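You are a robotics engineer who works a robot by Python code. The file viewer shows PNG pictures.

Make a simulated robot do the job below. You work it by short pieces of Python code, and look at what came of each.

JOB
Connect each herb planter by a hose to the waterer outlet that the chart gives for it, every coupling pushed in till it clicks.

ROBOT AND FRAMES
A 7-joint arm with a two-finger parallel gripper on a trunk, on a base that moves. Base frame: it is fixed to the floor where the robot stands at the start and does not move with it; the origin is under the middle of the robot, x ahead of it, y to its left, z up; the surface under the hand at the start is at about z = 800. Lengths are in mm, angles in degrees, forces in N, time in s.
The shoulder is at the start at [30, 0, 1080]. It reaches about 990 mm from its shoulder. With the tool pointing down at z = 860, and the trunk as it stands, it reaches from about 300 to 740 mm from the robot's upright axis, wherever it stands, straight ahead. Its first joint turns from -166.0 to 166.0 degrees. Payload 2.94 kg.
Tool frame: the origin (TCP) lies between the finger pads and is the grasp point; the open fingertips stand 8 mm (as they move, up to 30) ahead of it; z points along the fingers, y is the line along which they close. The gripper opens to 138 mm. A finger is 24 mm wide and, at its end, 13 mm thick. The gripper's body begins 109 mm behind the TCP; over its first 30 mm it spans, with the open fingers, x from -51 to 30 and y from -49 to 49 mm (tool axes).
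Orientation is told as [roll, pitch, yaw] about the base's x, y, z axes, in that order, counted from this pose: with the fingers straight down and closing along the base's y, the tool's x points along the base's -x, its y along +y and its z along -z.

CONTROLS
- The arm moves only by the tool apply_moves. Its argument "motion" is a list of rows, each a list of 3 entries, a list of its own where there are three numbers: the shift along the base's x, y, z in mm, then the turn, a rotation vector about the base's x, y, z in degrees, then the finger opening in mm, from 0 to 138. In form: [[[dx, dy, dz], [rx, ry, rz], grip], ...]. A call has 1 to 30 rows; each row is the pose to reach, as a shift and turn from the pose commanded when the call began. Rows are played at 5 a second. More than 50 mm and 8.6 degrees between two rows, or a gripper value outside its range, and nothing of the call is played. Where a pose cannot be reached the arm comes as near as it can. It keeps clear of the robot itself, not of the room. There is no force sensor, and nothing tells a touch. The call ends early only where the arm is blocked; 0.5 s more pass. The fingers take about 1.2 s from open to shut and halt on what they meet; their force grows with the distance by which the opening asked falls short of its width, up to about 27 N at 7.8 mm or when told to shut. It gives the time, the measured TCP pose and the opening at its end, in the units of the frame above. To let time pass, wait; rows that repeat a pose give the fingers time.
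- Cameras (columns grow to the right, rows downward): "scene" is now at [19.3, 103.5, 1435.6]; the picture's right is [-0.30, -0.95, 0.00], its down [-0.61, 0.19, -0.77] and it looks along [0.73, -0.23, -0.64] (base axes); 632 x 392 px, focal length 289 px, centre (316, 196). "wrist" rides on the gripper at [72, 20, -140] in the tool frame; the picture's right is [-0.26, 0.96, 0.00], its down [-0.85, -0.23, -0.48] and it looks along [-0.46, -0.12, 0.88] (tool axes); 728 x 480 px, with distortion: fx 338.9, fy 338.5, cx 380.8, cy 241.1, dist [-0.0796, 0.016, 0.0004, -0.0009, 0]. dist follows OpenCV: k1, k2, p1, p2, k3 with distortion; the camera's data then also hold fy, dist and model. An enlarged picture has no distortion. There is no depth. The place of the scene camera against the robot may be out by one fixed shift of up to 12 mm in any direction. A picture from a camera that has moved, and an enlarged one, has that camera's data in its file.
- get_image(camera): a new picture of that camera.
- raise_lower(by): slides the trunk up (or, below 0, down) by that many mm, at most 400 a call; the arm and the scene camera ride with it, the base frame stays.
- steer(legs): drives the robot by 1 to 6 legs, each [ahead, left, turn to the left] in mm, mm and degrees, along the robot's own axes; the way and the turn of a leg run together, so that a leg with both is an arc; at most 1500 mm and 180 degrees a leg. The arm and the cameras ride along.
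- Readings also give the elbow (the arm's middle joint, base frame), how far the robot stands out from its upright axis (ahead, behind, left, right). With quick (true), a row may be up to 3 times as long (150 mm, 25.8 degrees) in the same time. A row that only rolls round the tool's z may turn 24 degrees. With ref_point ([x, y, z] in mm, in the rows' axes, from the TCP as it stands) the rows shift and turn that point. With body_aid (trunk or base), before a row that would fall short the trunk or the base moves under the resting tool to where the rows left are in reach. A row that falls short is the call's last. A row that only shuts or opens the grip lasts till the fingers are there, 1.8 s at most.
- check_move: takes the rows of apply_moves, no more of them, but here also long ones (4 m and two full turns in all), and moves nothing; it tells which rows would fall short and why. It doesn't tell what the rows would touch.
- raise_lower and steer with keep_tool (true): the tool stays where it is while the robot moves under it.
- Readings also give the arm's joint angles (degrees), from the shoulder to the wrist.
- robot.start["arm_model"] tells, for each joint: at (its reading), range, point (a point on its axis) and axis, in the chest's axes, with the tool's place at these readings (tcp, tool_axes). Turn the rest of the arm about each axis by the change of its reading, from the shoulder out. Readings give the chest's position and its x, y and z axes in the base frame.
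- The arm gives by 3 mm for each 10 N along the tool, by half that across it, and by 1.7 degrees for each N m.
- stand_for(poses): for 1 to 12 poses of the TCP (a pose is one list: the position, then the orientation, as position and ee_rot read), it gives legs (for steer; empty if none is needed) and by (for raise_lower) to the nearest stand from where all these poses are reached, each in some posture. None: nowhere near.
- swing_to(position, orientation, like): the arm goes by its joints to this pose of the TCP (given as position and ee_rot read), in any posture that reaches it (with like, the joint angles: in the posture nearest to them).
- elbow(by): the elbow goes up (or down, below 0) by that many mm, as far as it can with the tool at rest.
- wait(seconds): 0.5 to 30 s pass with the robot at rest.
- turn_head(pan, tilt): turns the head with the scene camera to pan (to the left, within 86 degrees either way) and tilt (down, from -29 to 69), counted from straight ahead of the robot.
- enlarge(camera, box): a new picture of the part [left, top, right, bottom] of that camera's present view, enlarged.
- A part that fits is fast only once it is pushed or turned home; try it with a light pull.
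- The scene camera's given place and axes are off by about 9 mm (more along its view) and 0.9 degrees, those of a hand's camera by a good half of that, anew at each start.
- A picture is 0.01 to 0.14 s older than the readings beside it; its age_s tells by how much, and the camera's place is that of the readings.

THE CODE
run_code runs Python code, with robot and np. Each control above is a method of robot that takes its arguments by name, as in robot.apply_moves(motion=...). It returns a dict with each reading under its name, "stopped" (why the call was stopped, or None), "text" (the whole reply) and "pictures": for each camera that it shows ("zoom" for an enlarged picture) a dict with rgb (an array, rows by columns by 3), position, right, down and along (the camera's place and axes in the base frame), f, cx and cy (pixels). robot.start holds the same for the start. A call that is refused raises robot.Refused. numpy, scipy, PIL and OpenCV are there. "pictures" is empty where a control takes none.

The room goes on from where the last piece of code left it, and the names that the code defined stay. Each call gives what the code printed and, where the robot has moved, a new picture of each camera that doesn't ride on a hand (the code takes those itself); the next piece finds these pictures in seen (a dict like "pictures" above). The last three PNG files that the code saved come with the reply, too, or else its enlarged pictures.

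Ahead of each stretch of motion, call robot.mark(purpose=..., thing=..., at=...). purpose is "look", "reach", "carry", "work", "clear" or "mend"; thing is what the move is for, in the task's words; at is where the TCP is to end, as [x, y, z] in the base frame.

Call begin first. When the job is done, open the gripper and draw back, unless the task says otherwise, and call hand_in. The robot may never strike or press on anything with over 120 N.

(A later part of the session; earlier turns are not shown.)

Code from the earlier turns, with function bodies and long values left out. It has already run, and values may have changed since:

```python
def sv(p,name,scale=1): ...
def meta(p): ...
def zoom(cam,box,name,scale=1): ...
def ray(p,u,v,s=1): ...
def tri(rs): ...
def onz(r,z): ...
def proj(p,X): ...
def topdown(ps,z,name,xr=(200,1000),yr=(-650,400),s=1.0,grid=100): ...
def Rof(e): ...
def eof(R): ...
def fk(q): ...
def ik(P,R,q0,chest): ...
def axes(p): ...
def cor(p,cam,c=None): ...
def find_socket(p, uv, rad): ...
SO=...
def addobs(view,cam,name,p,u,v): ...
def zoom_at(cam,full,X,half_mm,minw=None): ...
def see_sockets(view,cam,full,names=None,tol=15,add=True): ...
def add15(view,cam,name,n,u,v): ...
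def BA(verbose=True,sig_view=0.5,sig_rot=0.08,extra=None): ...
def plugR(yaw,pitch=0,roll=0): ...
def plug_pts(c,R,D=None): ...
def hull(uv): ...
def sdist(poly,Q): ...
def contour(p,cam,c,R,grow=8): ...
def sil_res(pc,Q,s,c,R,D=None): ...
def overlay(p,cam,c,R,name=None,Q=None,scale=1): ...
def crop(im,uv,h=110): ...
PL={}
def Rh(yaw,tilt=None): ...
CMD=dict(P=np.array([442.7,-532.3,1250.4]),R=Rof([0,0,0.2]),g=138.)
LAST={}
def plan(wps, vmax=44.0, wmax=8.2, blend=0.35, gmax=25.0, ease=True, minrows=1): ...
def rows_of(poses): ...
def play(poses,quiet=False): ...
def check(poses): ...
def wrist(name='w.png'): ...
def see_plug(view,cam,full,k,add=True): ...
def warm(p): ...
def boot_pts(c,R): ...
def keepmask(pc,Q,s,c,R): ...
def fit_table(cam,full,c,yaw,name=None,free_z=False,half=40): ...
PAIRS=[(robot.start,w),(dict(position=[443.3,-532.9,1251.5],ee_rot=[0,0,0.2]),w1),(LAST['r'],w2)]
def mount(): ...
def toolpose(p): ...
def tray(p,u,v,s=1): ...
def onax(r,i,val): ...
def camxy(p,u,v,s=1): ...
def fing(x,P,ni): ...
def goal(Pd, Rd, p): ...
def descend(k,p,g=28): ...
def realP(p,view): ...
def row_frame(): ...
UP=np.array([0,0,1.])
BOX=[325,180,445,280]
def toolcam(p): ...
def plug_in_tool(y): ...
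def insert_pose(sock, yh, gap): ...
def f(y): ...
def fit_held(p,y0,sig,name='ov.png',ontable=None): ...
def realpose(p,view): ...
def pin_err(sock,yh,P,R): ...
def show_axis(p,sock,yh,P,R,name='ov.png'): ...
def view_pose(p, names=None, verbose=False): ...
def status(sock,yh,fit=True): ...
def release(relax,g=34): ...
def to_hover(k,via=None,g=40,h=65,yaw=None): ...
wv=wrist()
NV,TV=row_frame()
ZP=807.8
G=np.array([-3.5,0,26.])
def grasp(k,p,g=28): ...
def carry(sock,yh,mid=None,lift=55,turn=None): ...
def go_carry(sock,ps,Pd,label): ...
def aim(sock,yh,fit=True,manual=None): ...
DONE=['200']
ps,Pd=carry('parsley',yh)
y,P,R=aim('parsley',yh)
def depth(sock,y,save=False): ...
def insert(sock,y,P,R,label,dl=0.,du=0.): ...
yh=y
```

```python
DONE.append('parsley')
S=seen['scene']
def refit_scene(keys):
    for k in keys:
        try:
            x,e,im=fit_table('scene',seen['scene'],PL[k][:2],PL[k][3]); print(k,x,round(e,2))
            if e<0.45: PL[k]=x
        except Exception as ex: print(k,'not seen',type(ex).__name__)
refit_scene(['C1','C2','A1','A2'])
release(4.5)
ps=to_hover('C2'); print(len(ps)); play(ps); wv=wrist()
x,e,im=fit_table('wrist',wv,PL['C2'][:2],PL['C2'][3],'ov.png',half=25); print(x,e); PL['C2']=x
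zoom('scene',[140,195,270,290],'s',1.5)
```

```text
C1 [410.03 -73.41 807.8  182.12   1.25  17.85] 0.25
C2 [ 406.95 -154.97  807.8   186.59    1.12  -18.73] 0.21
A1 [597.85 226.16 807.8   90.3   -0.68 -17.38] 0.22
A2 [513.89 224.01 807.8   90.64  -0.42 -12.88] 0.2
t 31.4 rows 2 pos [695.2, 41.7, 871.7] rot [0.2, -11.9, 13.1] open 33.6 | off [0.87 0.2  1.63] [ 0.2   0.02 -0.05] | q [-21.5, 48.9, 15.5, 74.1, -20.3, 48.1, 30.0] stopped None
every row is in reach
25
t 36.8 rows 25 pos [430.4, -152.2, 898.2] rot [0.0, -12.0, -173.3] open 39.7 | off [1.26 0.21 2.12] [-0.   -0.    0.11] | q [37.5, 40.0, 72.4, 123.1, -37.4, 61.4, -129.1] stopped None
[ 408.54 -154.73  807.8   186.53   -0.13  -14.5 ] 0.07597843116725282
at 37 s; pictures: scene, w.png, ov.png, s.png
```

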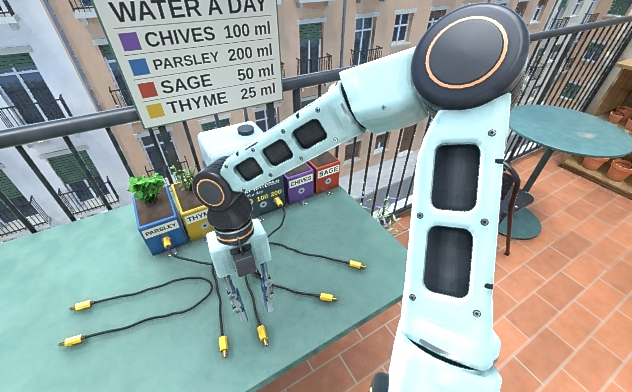

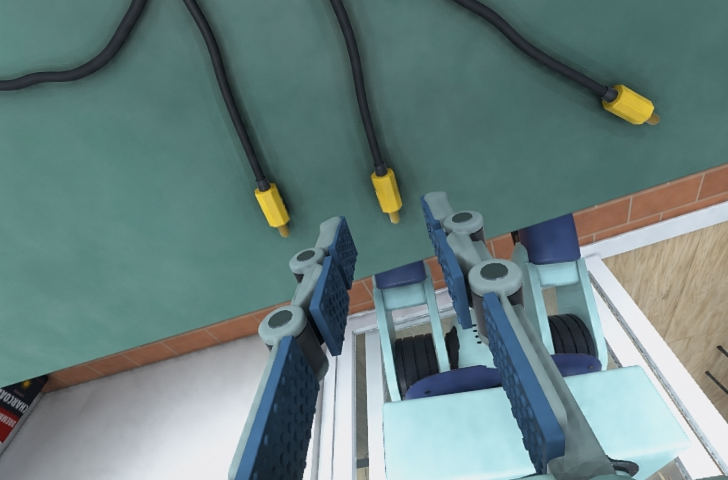

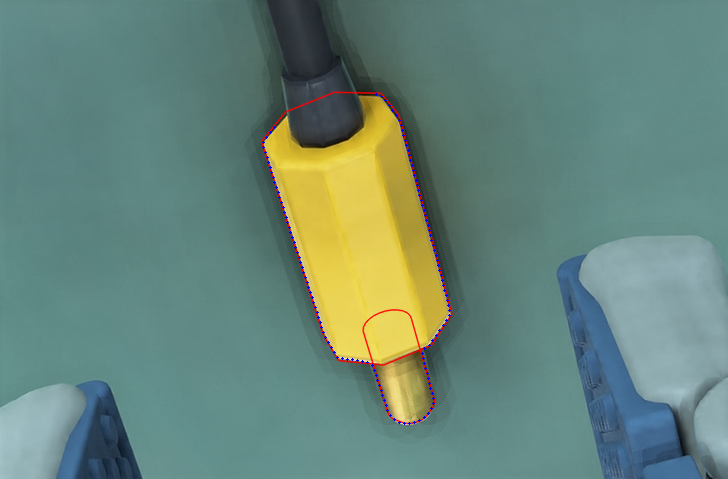

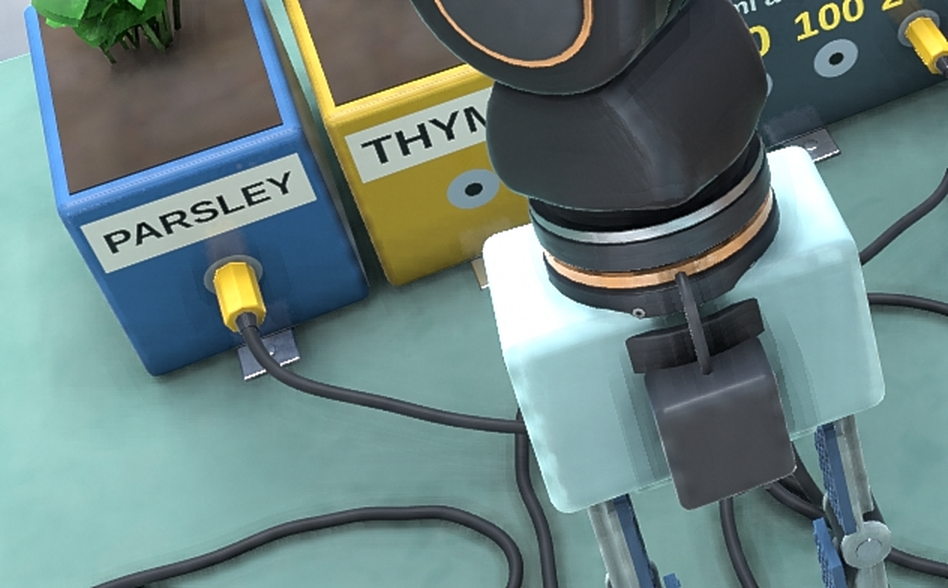

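```python
CMD['P']=CMD['P']+np.array([0.5,0.2,0.9])
print(toolpose(wv)[0]-CMD['P'])
for k,c in (('D1',(455,-312)),):
    x,e,im=fit_table('wrist',wv,onz(ray(cor(wv,'wrist'),630,105),ZP)[:2],-125,half=30); print(k,x,e); PL[k]=x
yh=grasp('C2',wv)
```

```text
[ 0.16  0.54 -0.24]
D1 [ 445.8  -315.67  807.8  -119.39   -0.46   21.92] 0.11637519587872078
t 38.9 rows 6 pos [416.8, -154.6, 834.0] rot [-0.1, -12.5, -173.6] open 16.2 | off [-0.42 -0.6   1.46] [ 0.04  0.51 -0.13] | q [31.3, 44.9, 63.0, 126.9, -45.1, 53.0, -123.5] stopped None
want [ 417.3  -153.73  832.5 ] is [ 417.51 -153.93  832.07] in hand [ -3.5    0.42  25.9    0.08   0.12 -14.06] 0.10027708588503596
at 39 s; pictures: scene, w.png, held.png, ov.png
```

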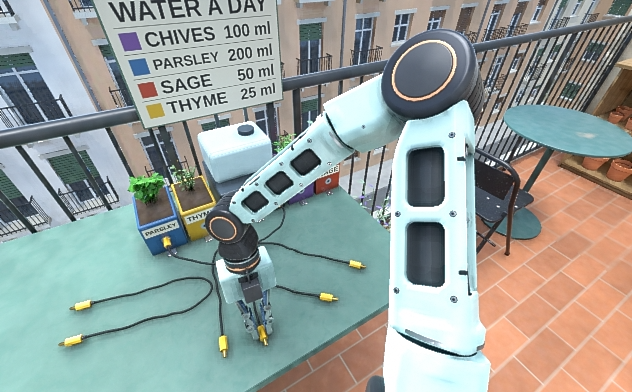

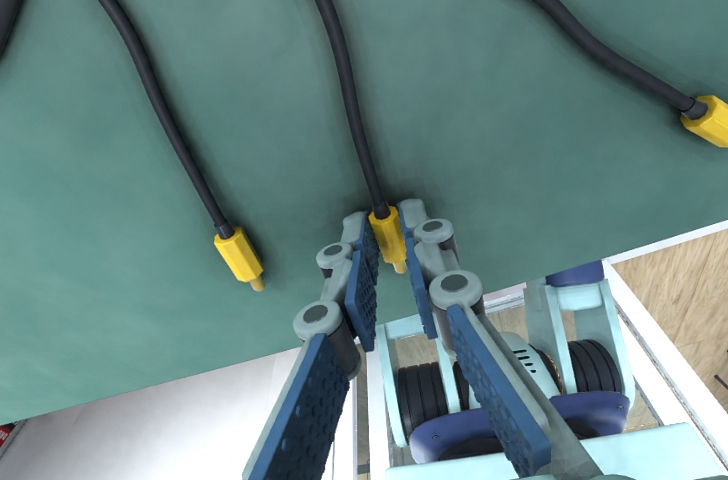

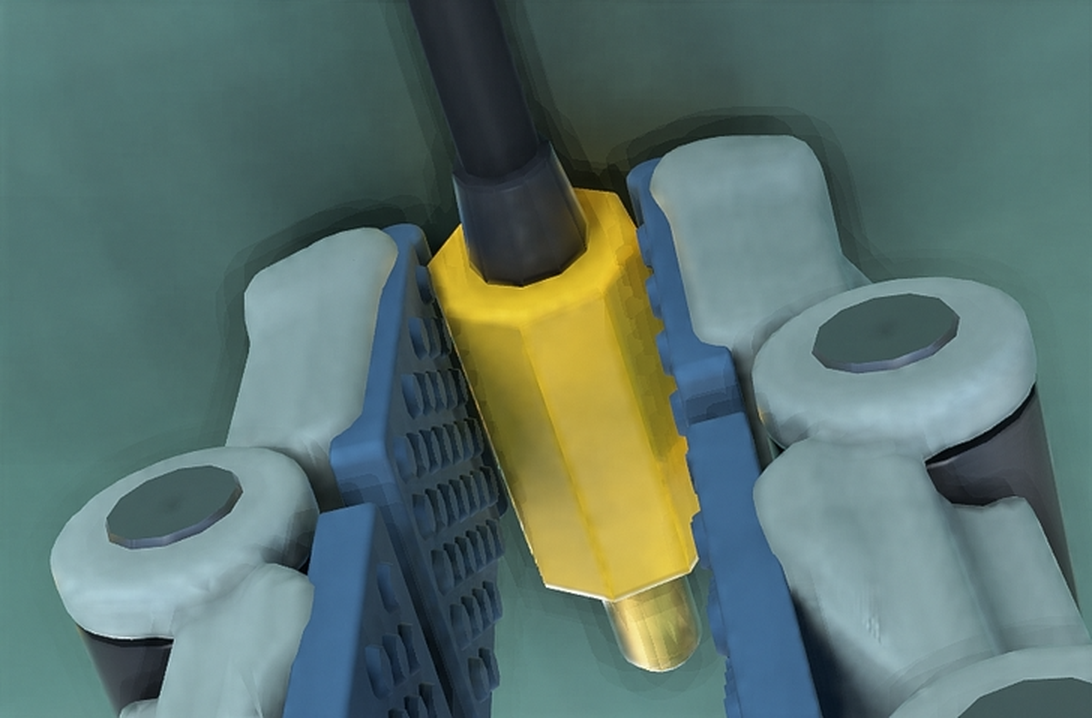

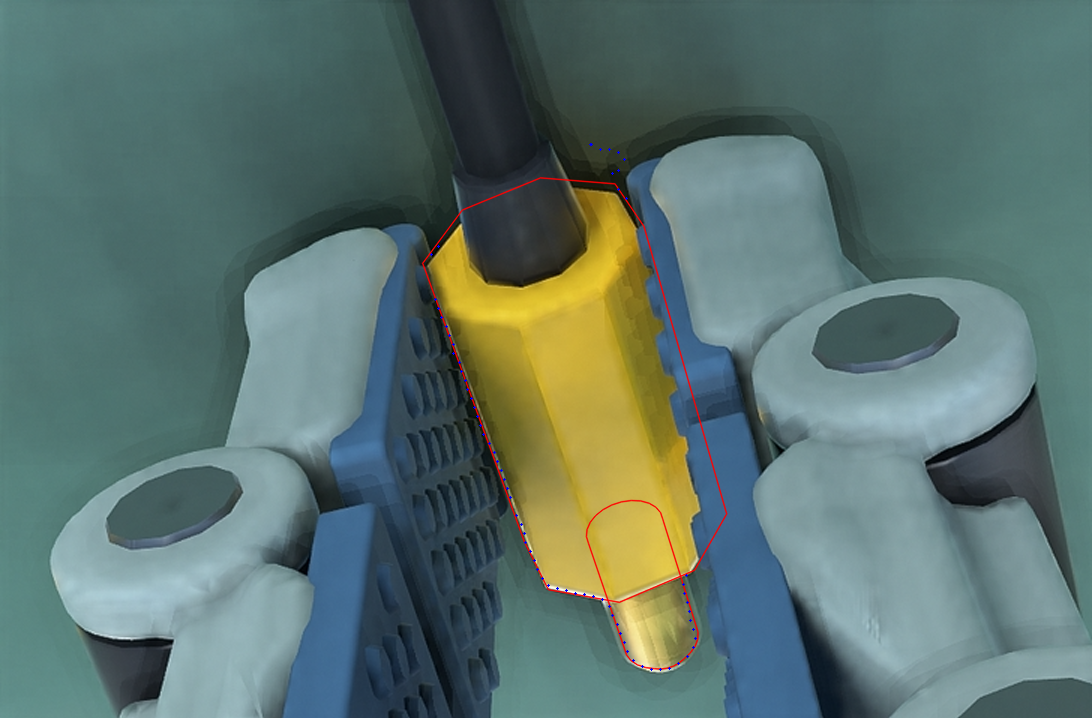

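```python
y=yh.copy(); y[3:5]*=0.5
Pd,Rd=insert_pose('chives',y,9); P0=CMD['P']
ps=plan([(P0+[18,0,50],Rh(180),0),(np.array([570,-215,935]),Rh(100),0),(Pd-50*NV+35*UP+10*TV,Rh(20),0),(Pd-16*NV+UP,Rd,0),(Pd,Rd,0)],vmax=32,blend=0.45); print(len(ps)); check(ps)
go_carry('chives',ps,Pd,'hose coupling to chives planter')
y,P,R=aim('chives',yh)
```

```text
25
every row is in reach
t 44.4 rows 25 pos [760.5, -369.6, 871.9] rot [0.0, -12.2, 12.6] open 16.2 | off [-0.23 -1.19  2.43] [ 0.06 -0.25  0.16] | q [22.2, 47.7, 20.3, 78.0, -14.6, 45.5, -12.9] stopped None
sockets seen ['50', '100', 'sage'] view offset [-0.76 -1.09  0.65  0.03 -0.04 -0.04]
in hand [ -3.5    0.42  25.9    0.08   0.12 -14.06] -> [ -3.82   0.22  26.02   0.53  -0.1  -12.84] 0.09
pin (depth, left, up), lean: [-9.27 -1.7   1.74] [0.68 0.06]
at 44 s; pictures: scene, w.png, held.png, ov.png
```

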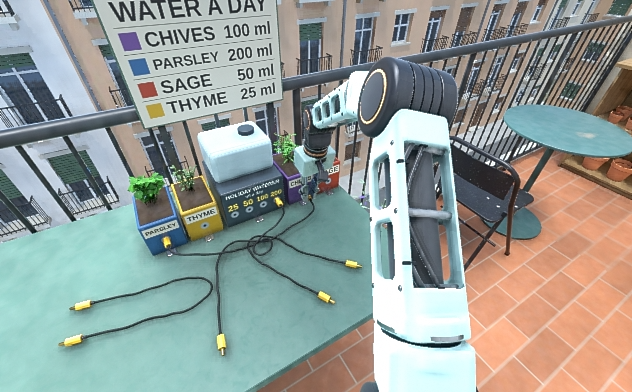

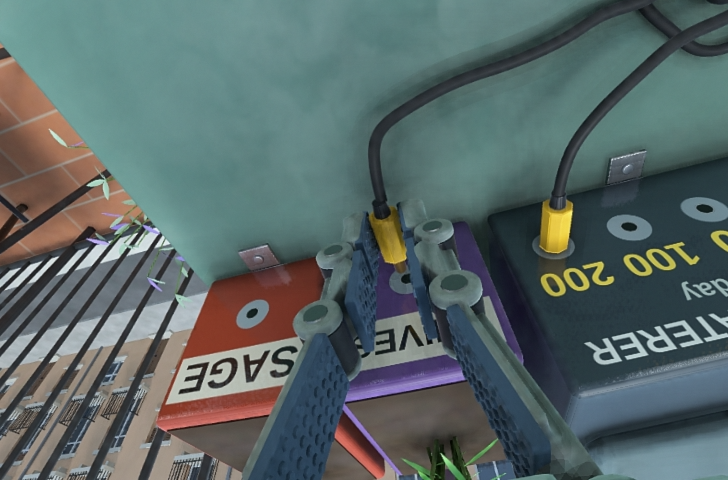

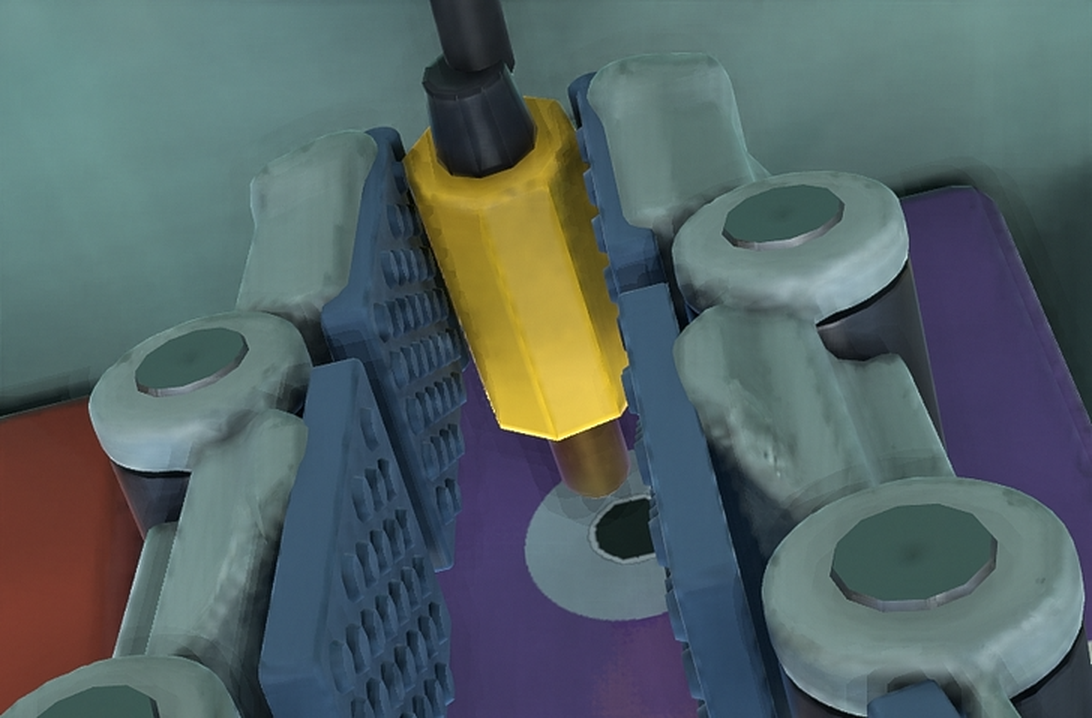

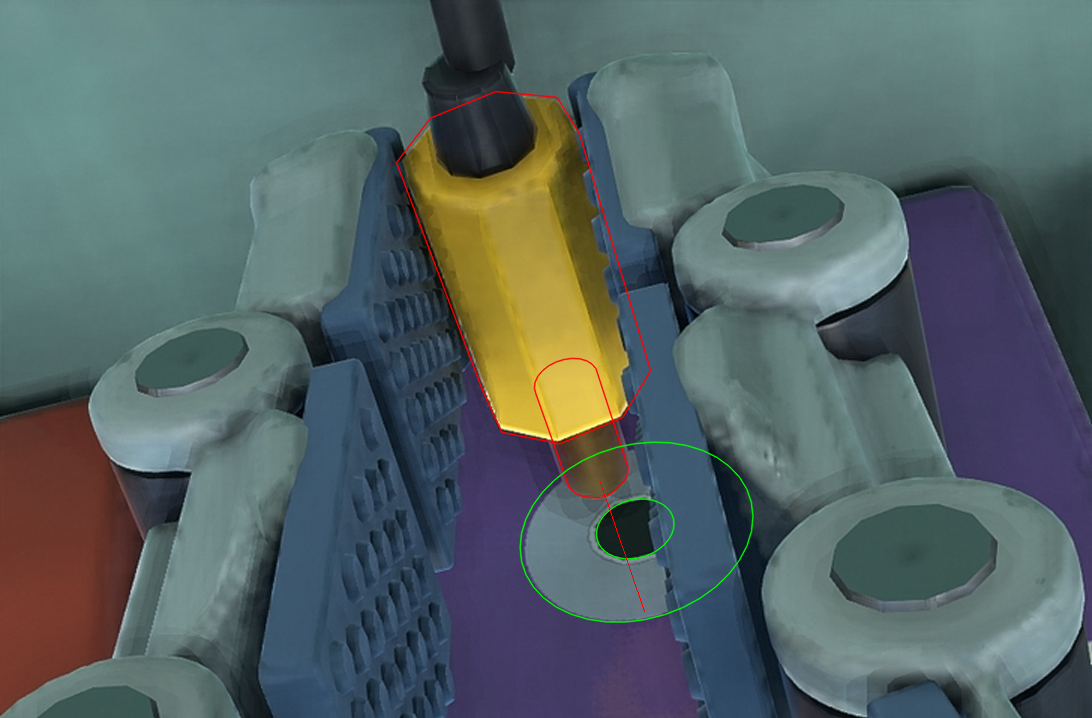

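```python
zoom('scene',[205,185,335,285],'s',1.5); zoom('wrist',[510,180,610,280],'s2',1.2); zoom('wrist',[330,0,728,260],'s3',1.2)
```

```text
at 44 s; pictures: s.png, s2.png, s3.png
```

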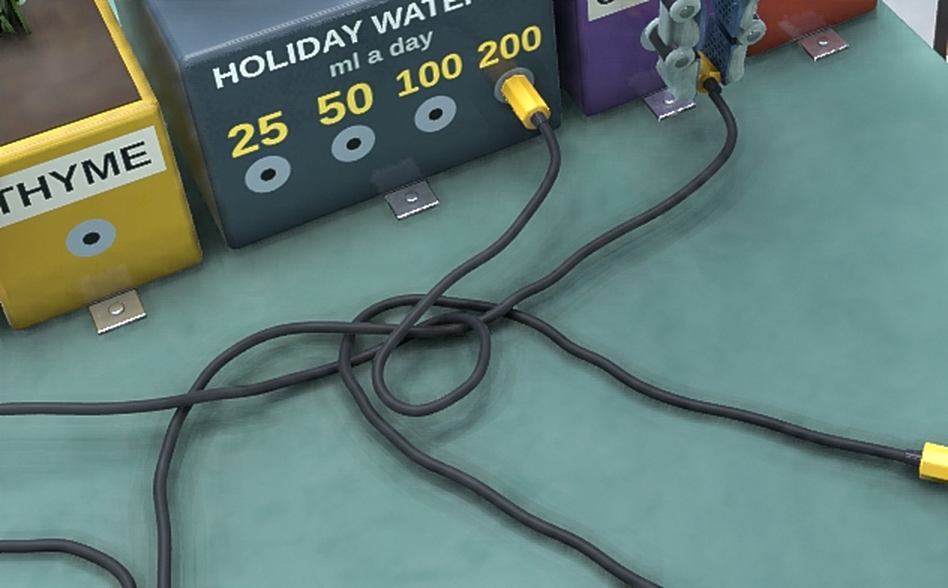

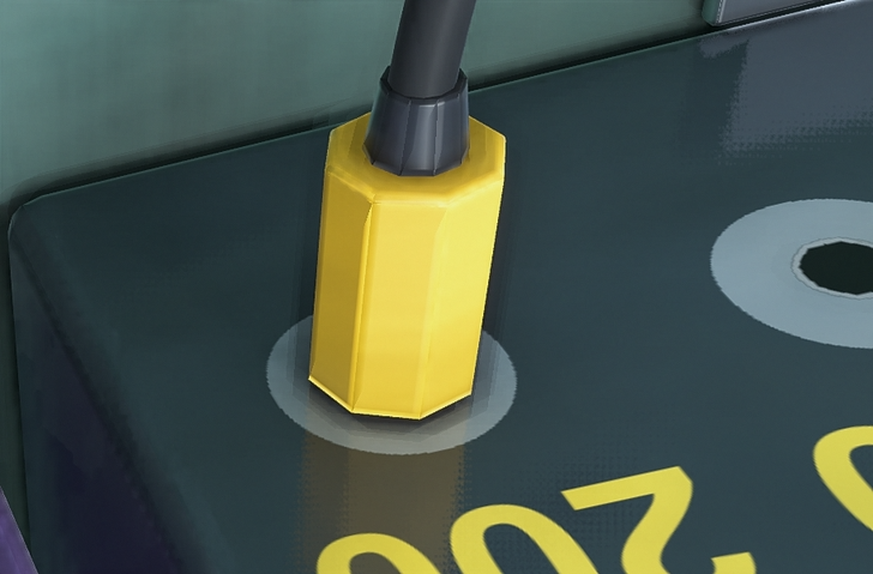

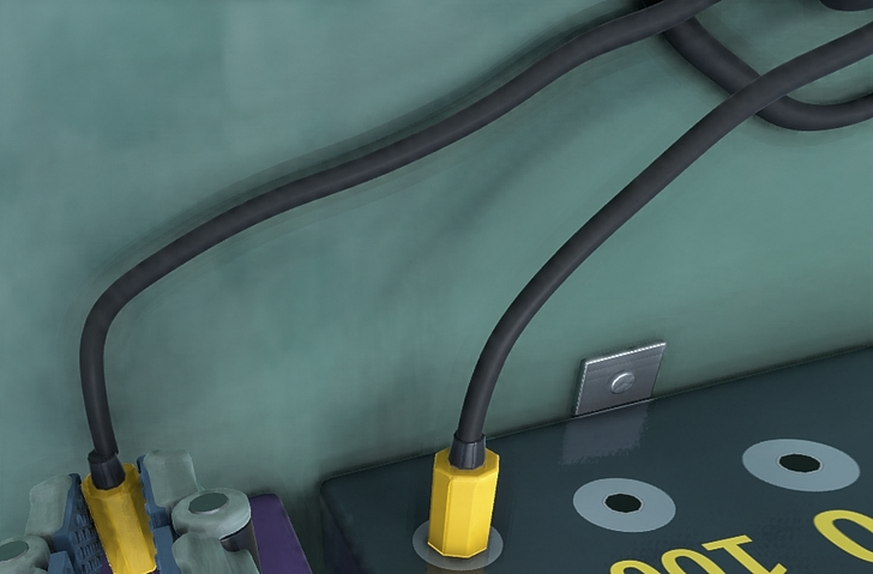

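```python
yh=y
ok=insert('chives',y,P,R,'hose coupling into chives planter')
```

```text
t 45.4 rows 4 pos [773.8, -365.7, 870.9] rot [-0.2, -11.9, 12.4] open 16.2 | off [-0.5  -2.04  2.87] [-0.2  -0.   -0.08] | q [20.8, 49.8, 19.9, 74.1, -14.8, 47.5, -12.4] stopped None
   pin (depth, left, up), lean: [ 3.98  0.24 -0.06] [ 0.53 -0.28]
t 46.6 rows 4 pos [782.8, -361.8, 869.2] rot [-0.2, -11.5, 12.5] open 16.2 | off [-5.17 -1.17  1.17] [-0.29  0.39  0.02] | q [19.6, 51.6, 19.5, 70.4, -14.9, 49.6, -12.1] stopped None
   pin (depth, left, up), lean: [13.55  0.27 -0.18] [ 0.39 -0.7 ]
t 47.2 rows 2 pos [782.2, -363.0, 870.6] rot [-0.1, -12.6, 12.5] open 16.2 | off [ 3.51 -0.31  2.57] [ 0.05 -0.67  0.04] | q [20.3, 50.5, 19.8, 72.8, -14.7, 47.3, -12.3] stopped None
   pin (depth, left, up), lean: [13.76  0.19 -0.08] [0.52 0.42]
holds
at 47 s; pictures: scene, a.png, b.png, c.png
```

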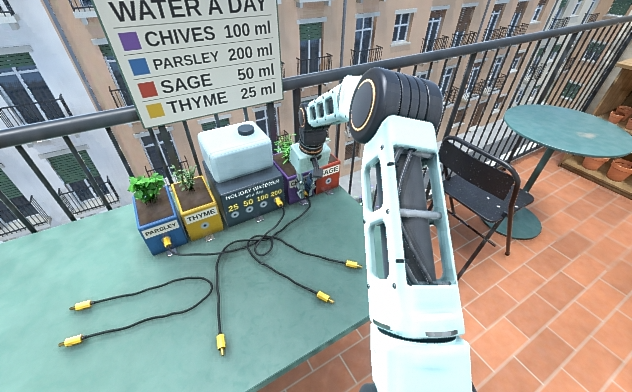

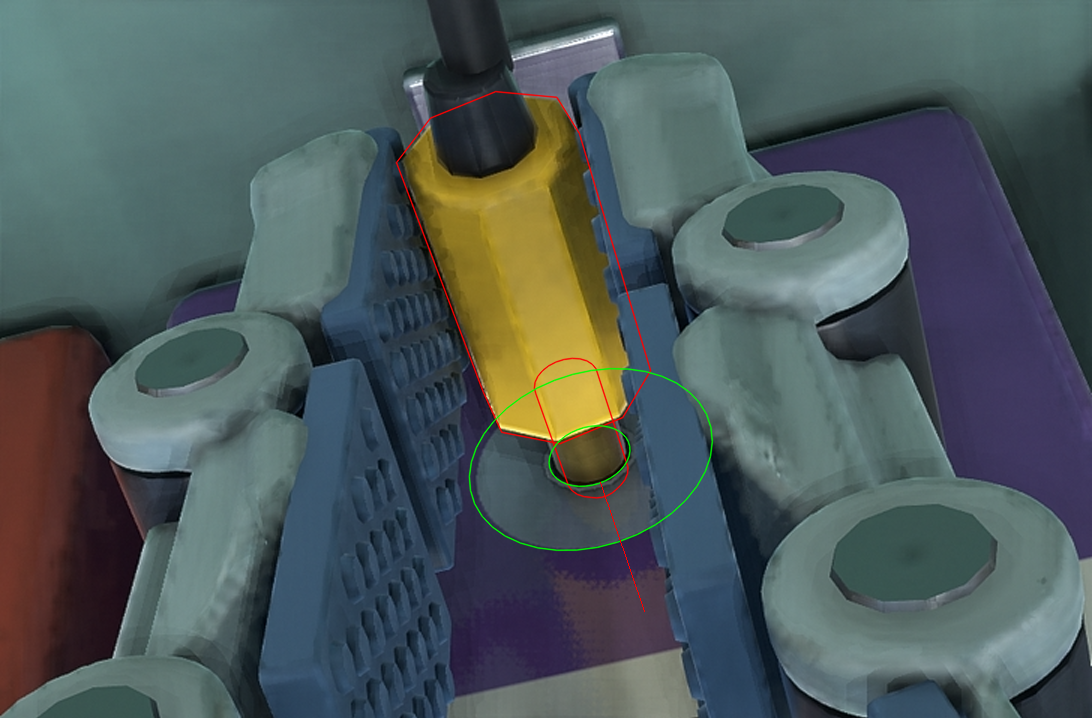

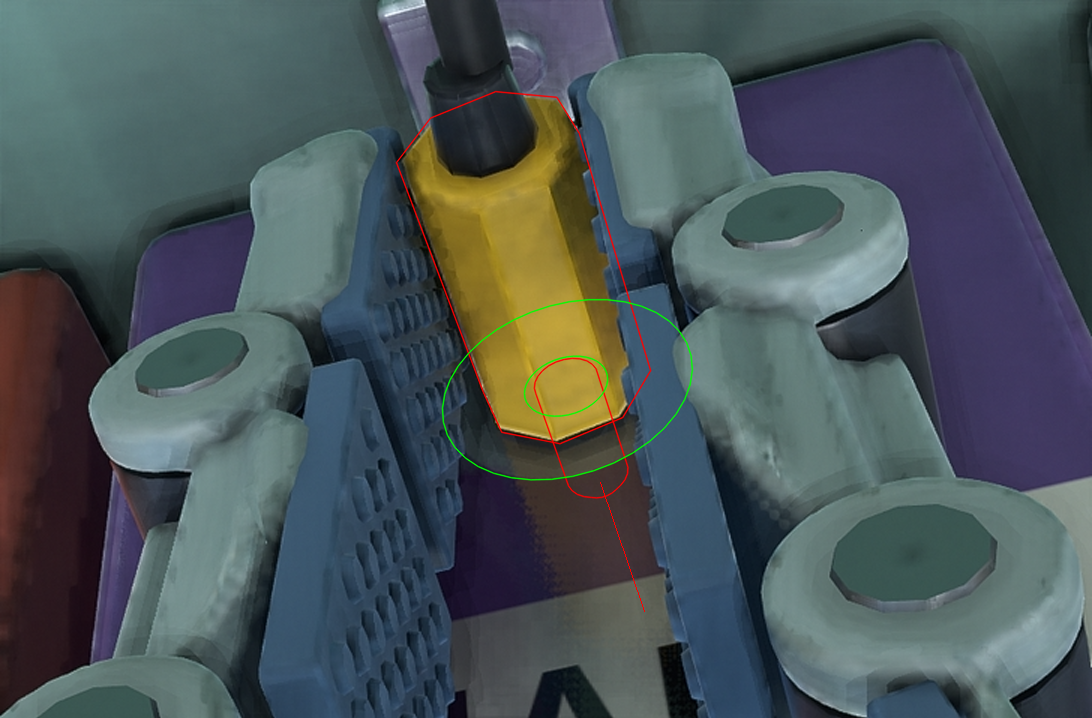

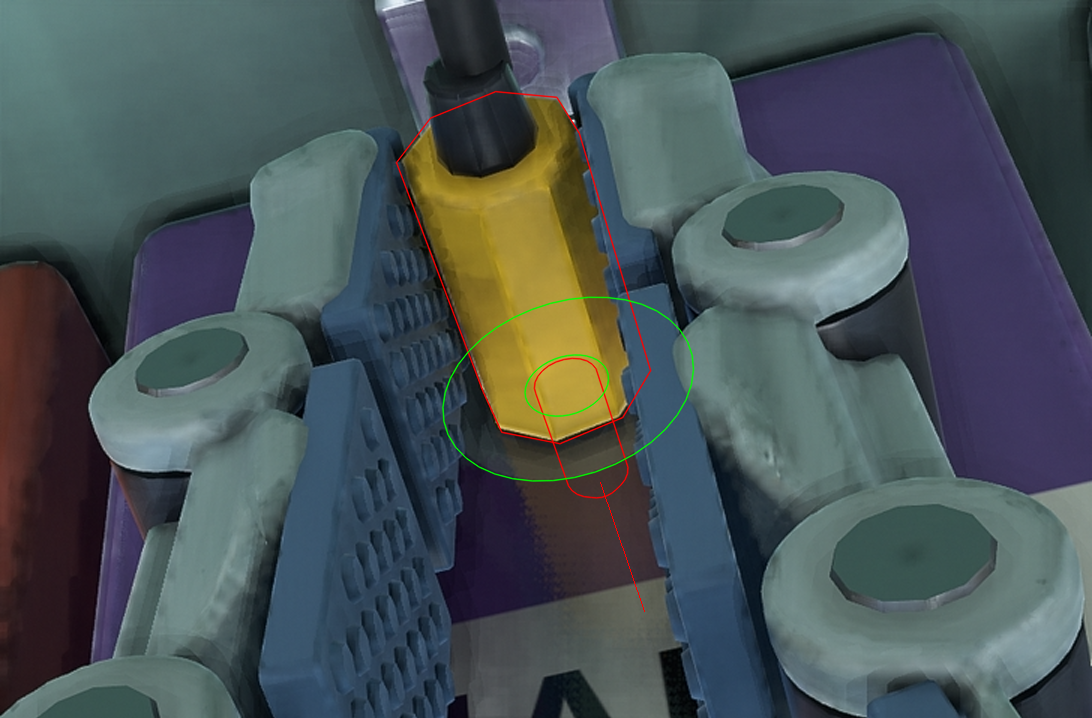

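```python
DONE.append('chives')
def locate(k,u,v,yaw):
    c=onz(ray(cor(seen['scene'],'scene'),u,v),ZP); x,e,im=fit_table('scene',seen['scene'],c[:2],yaw); print(k,x,round(e,2)); PL[k]=x
locate('C1',222,344,182); locate('D1',325,297,-135); locate('D2',353,264,-125)
release(4.2)
ps=to_hover('C1'); print(len(ps)); play(ps); wv=wrist()
x,e,im=fit_table('wrist',wv,PL['C1'][:2],PL['C1'][3],'ov.png',half=25); print(x,e); PL['C1']=x
```

```text
C1 [415.29 -69.16 807.8  182.7    1.49   9.68] 0.24
D1 [ 448.19 -308.74  807.8  -140.02    1.57    6.72] 0.23
D2 [ 513.62 -410.66  807.8  -127.55    4.56   15.77] 0.23
t 47.9 rows 2 pos [781.7, -362.9, 870.7] rot [0.1, -12.4, 12.4] open 33.9 | off [-1.09 -1.12  2.67] [ 0.19 -0.43 -0.02] | q [20.3, 50.9, 19.8, 72.1, -14.6, 48.0, -12.4] stopped None
every row is in reach
25
t 53.4 rows 25 pos [436.4, -69.0, 897.1] rot [0.1, -12.0, -177.5] open 39.8 | off [-1.21 -0.89  1.02] [-0.1  -0.   -0.18] | q [21.2, 42.3, 66.8, 115.1, -35.3, 61.6, -118.6] stopped None
[417.33 -69.21 807.8  182.1   -0.11   4.34] 0.0758075886370801
at 53 s; pictures: scene, w.png, ov.png
```

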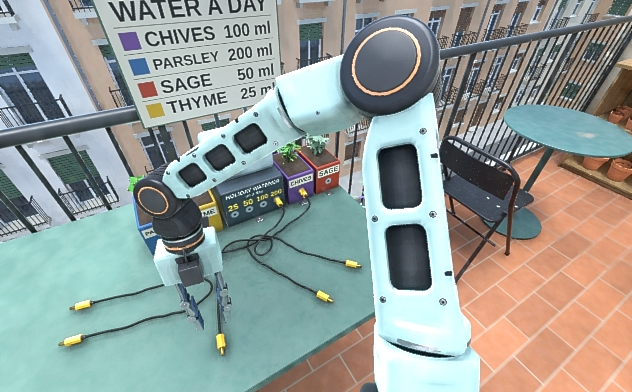

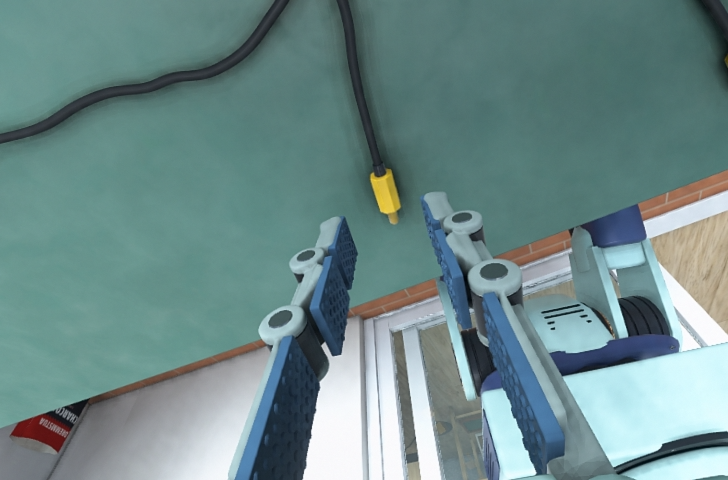

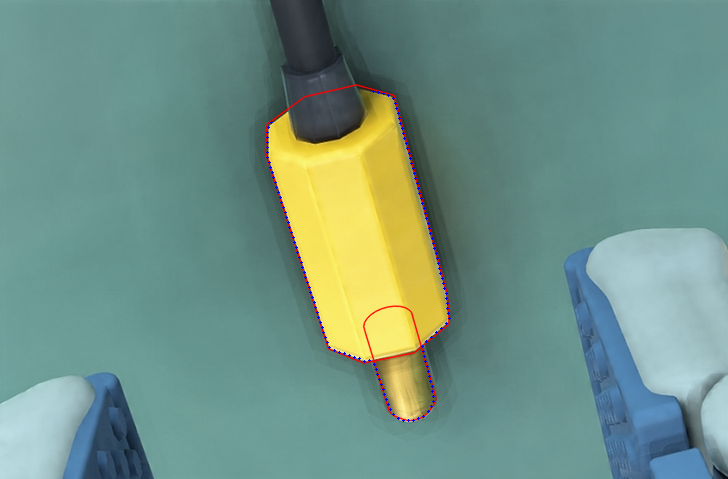

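```python
yh=grasp('C1',wv)
```

```text
t 55.3 rows 5 pos [425.8, -69.6, 831.2] rot [0.1, -12.1, -178.0] open 15.8 | off [ 0.02 -0.85 -1.42] [-0.1   0.1  -0.05] | q [16.5, 46.9, 59.5, 118.7, -41.6, 53.4, -114.0] stopped None
want [426.12 -68.87 832.5 ] is [425.21 -69.26 831.73] in hand [-3.71  0.35 25.26 -0.29  0.    2.86] 0.07564243460339222
at 55 s; pictures: scene, w.png, held.png, ov.png
```

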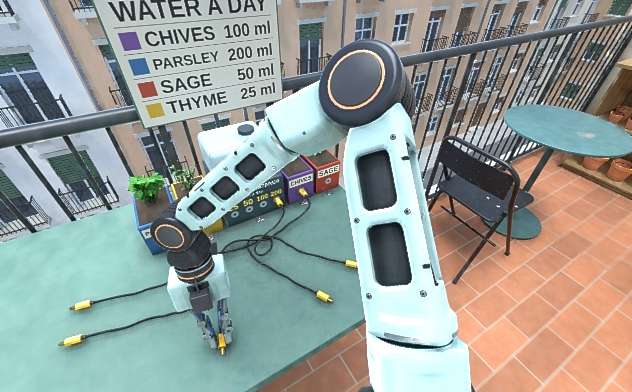

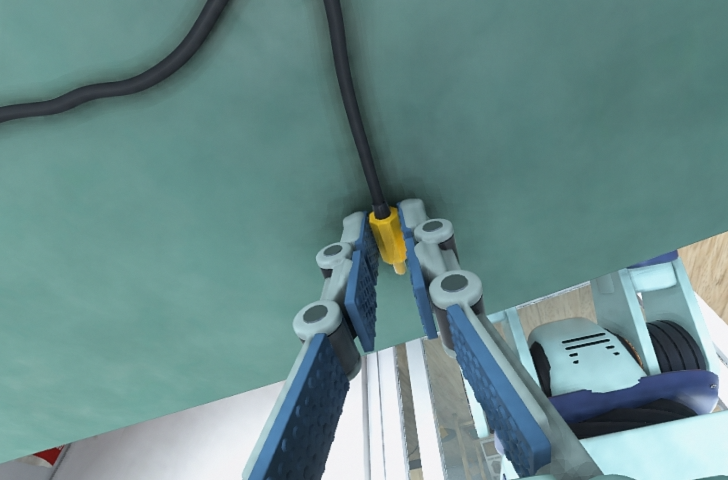

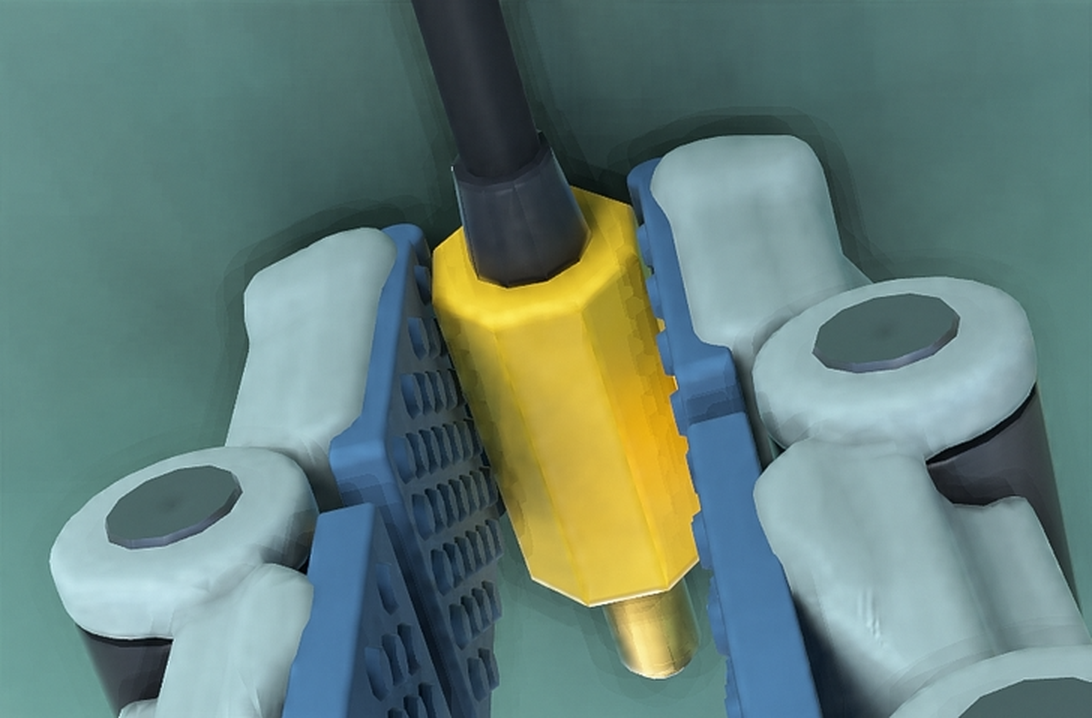

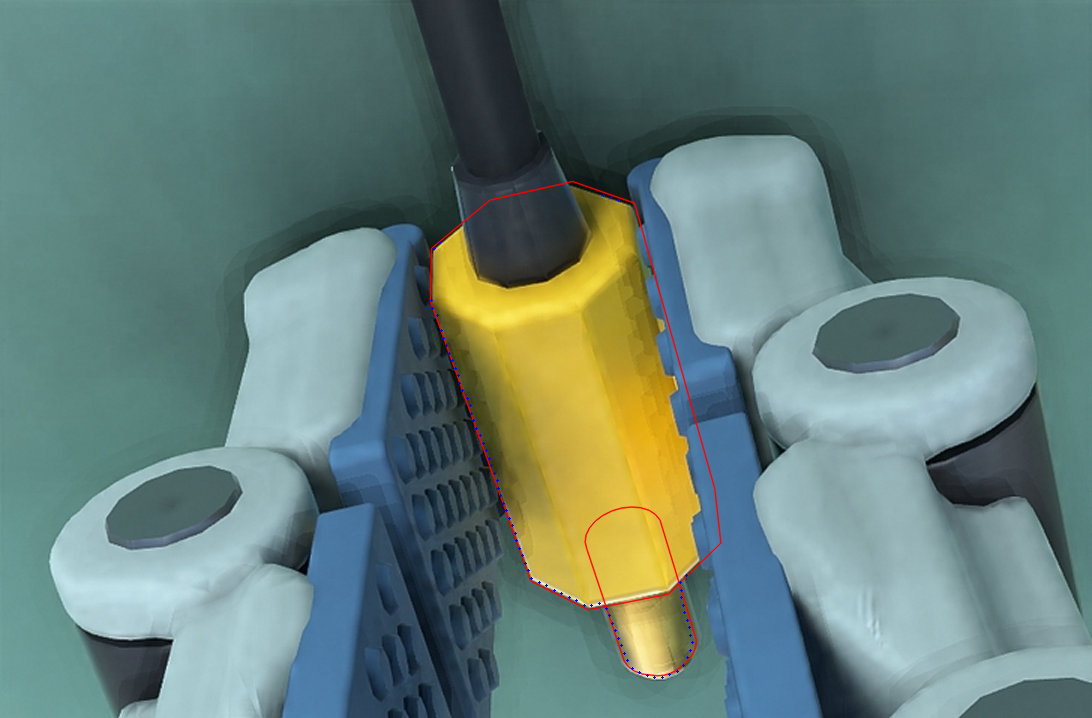

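```python
y=yh.copy(); y[3:5]*=0.5
Pd,Rd=insert_pose('100',y,9); P0=CMD['P']; Pd=Pd+0.8*TV-0.5*UP
ps=plan([(P0+[18,0,50],Rh(176),0),(np.array([560,-130,920]),Rh(100),0),(Pd-48*NV+35*UP+12*TV,Rh(20),0),(Pd-16*NV+UP,Rd,0),(Pd,Rd,0)],vmax=32,blend=0.45); print(len(ps)); check(ps)
go_carry('100',ps,Pd,'hose coupling to outlet 100')
y,P,R=aim('100',yh)
```

```text
25
every row is in reach
t 60.8 rows 25 pos [732.3, -237.3, 868.4] rot [0.1, -12.0, 12.7] open 15.8 | off [0.39 0.94 0.19] [0.1  0.02 0.09] | q [8.0, 42.4, 16.2, 87.5, -13.7, 40.2, 0.1] stopped None
sockets seen ['thyme', '25', '50', 'sage'] view offset [-1.21 -0.71  0.75  0.02 -0.04 -0.03]
in hand [-3.71  0.35 25.26 -0.29  0.    2.86] -> [-3.9   0.25 25.31  0.28 -0.08  2.75] 0.06
pin (depth, left, up), lean: [-8.82  0.71 -1.05] [ 0.52 -0.09]
at 61 s; pictures: scene, w.png, held.png, ov.png
```

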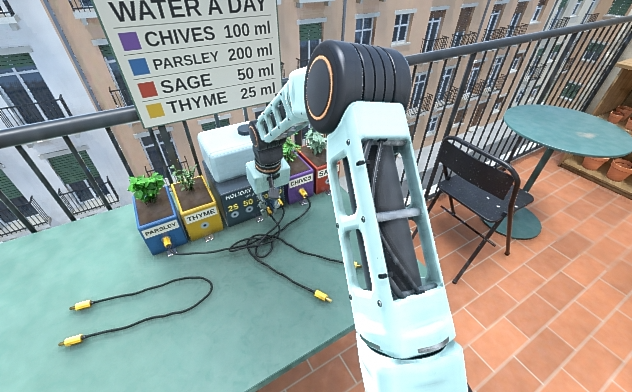

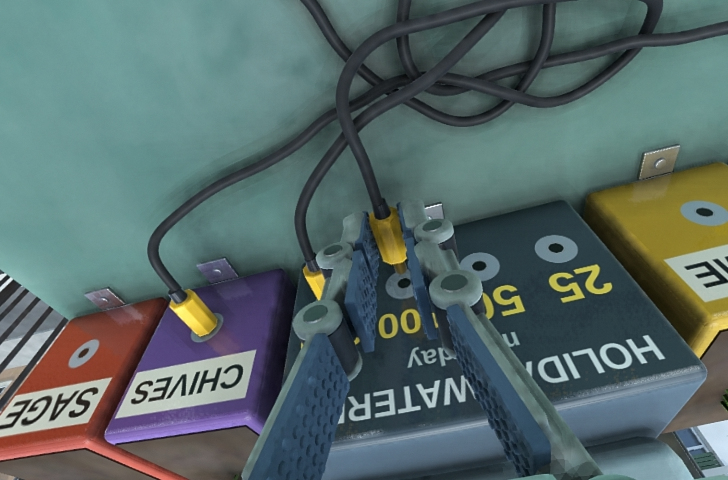

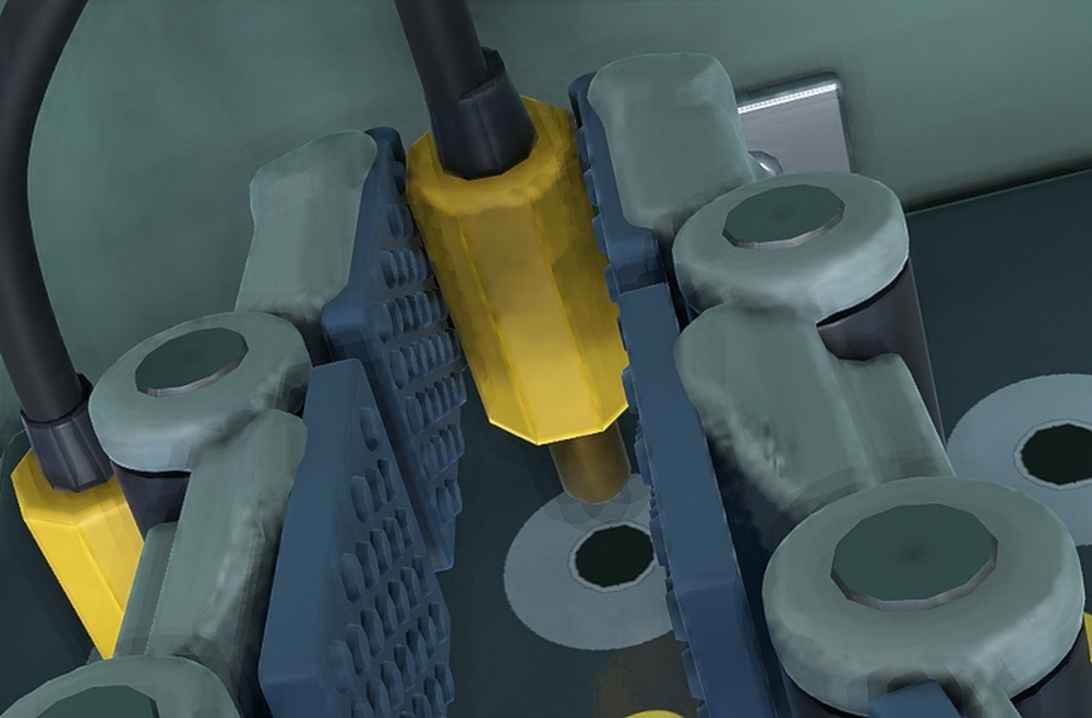

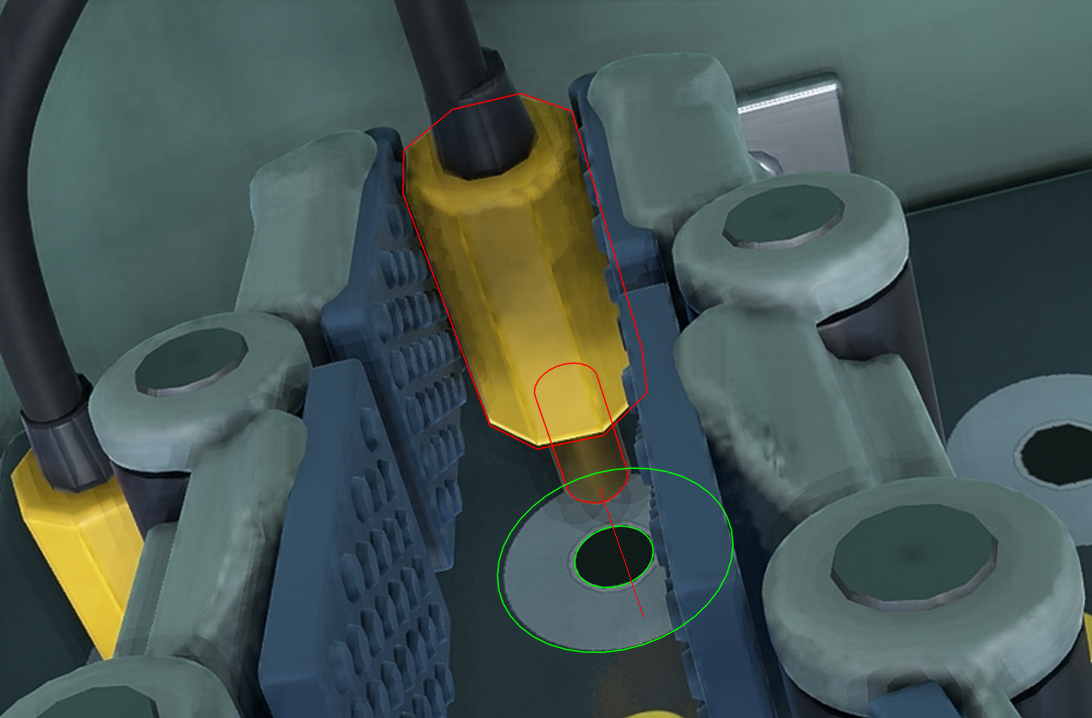

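```python
yh=y
ok=insert('100',y,P,R,'hose coupling into outlet 100')
zoom('scene',[205,195,375,315],'s',1.5)
```

```text
t 62.0 rows 4 pos [744.8, -236.0, 869.9] rot [0.2, -11.5, 12.9] open 15.8 | off [-0.76 -0.06  0.34] [0.08 0.53 0.31] | q [7.4, 44.3, 16.2, 83.5, -13.6, 42.7, -0.3] stopped None
   pin (depth, left, up), lean: [4.21 0.01 0.05] [ 0.65 -0.53]
t 63.2 rows 4 pos [754.2, -234.2, 869.8] rot [0.3, -11.2, 12.9] open 15.8 | off [-5.03 -1.29  0.24] [0.11 0.84 0.33] | q [6.9, 46.1, 16.1, 80.1, -13.6, 44.6, -0.5] stopped None
   pin (depth, left, up), lean: [13.63  0.08 -0.07] [ 0.69 -0.92]
t 63.9 rows 2 pos [754.7, -233.6, 870.1] rot [0.2, -12.4, 12.8] open 15.8 | off [4.74 1.37 0.54] [ 0.28 -0.35  0.21] | q [7.2, 44.9, 16.1, 82.4, -13.6, 42.1, -0.3] stopped None
   pin (depth, left, up), lean: [14.2   0.19  0.19] [0.67 0.36]
holds
at 64 s; pictures: scene, b.png, c.png, s.png
```

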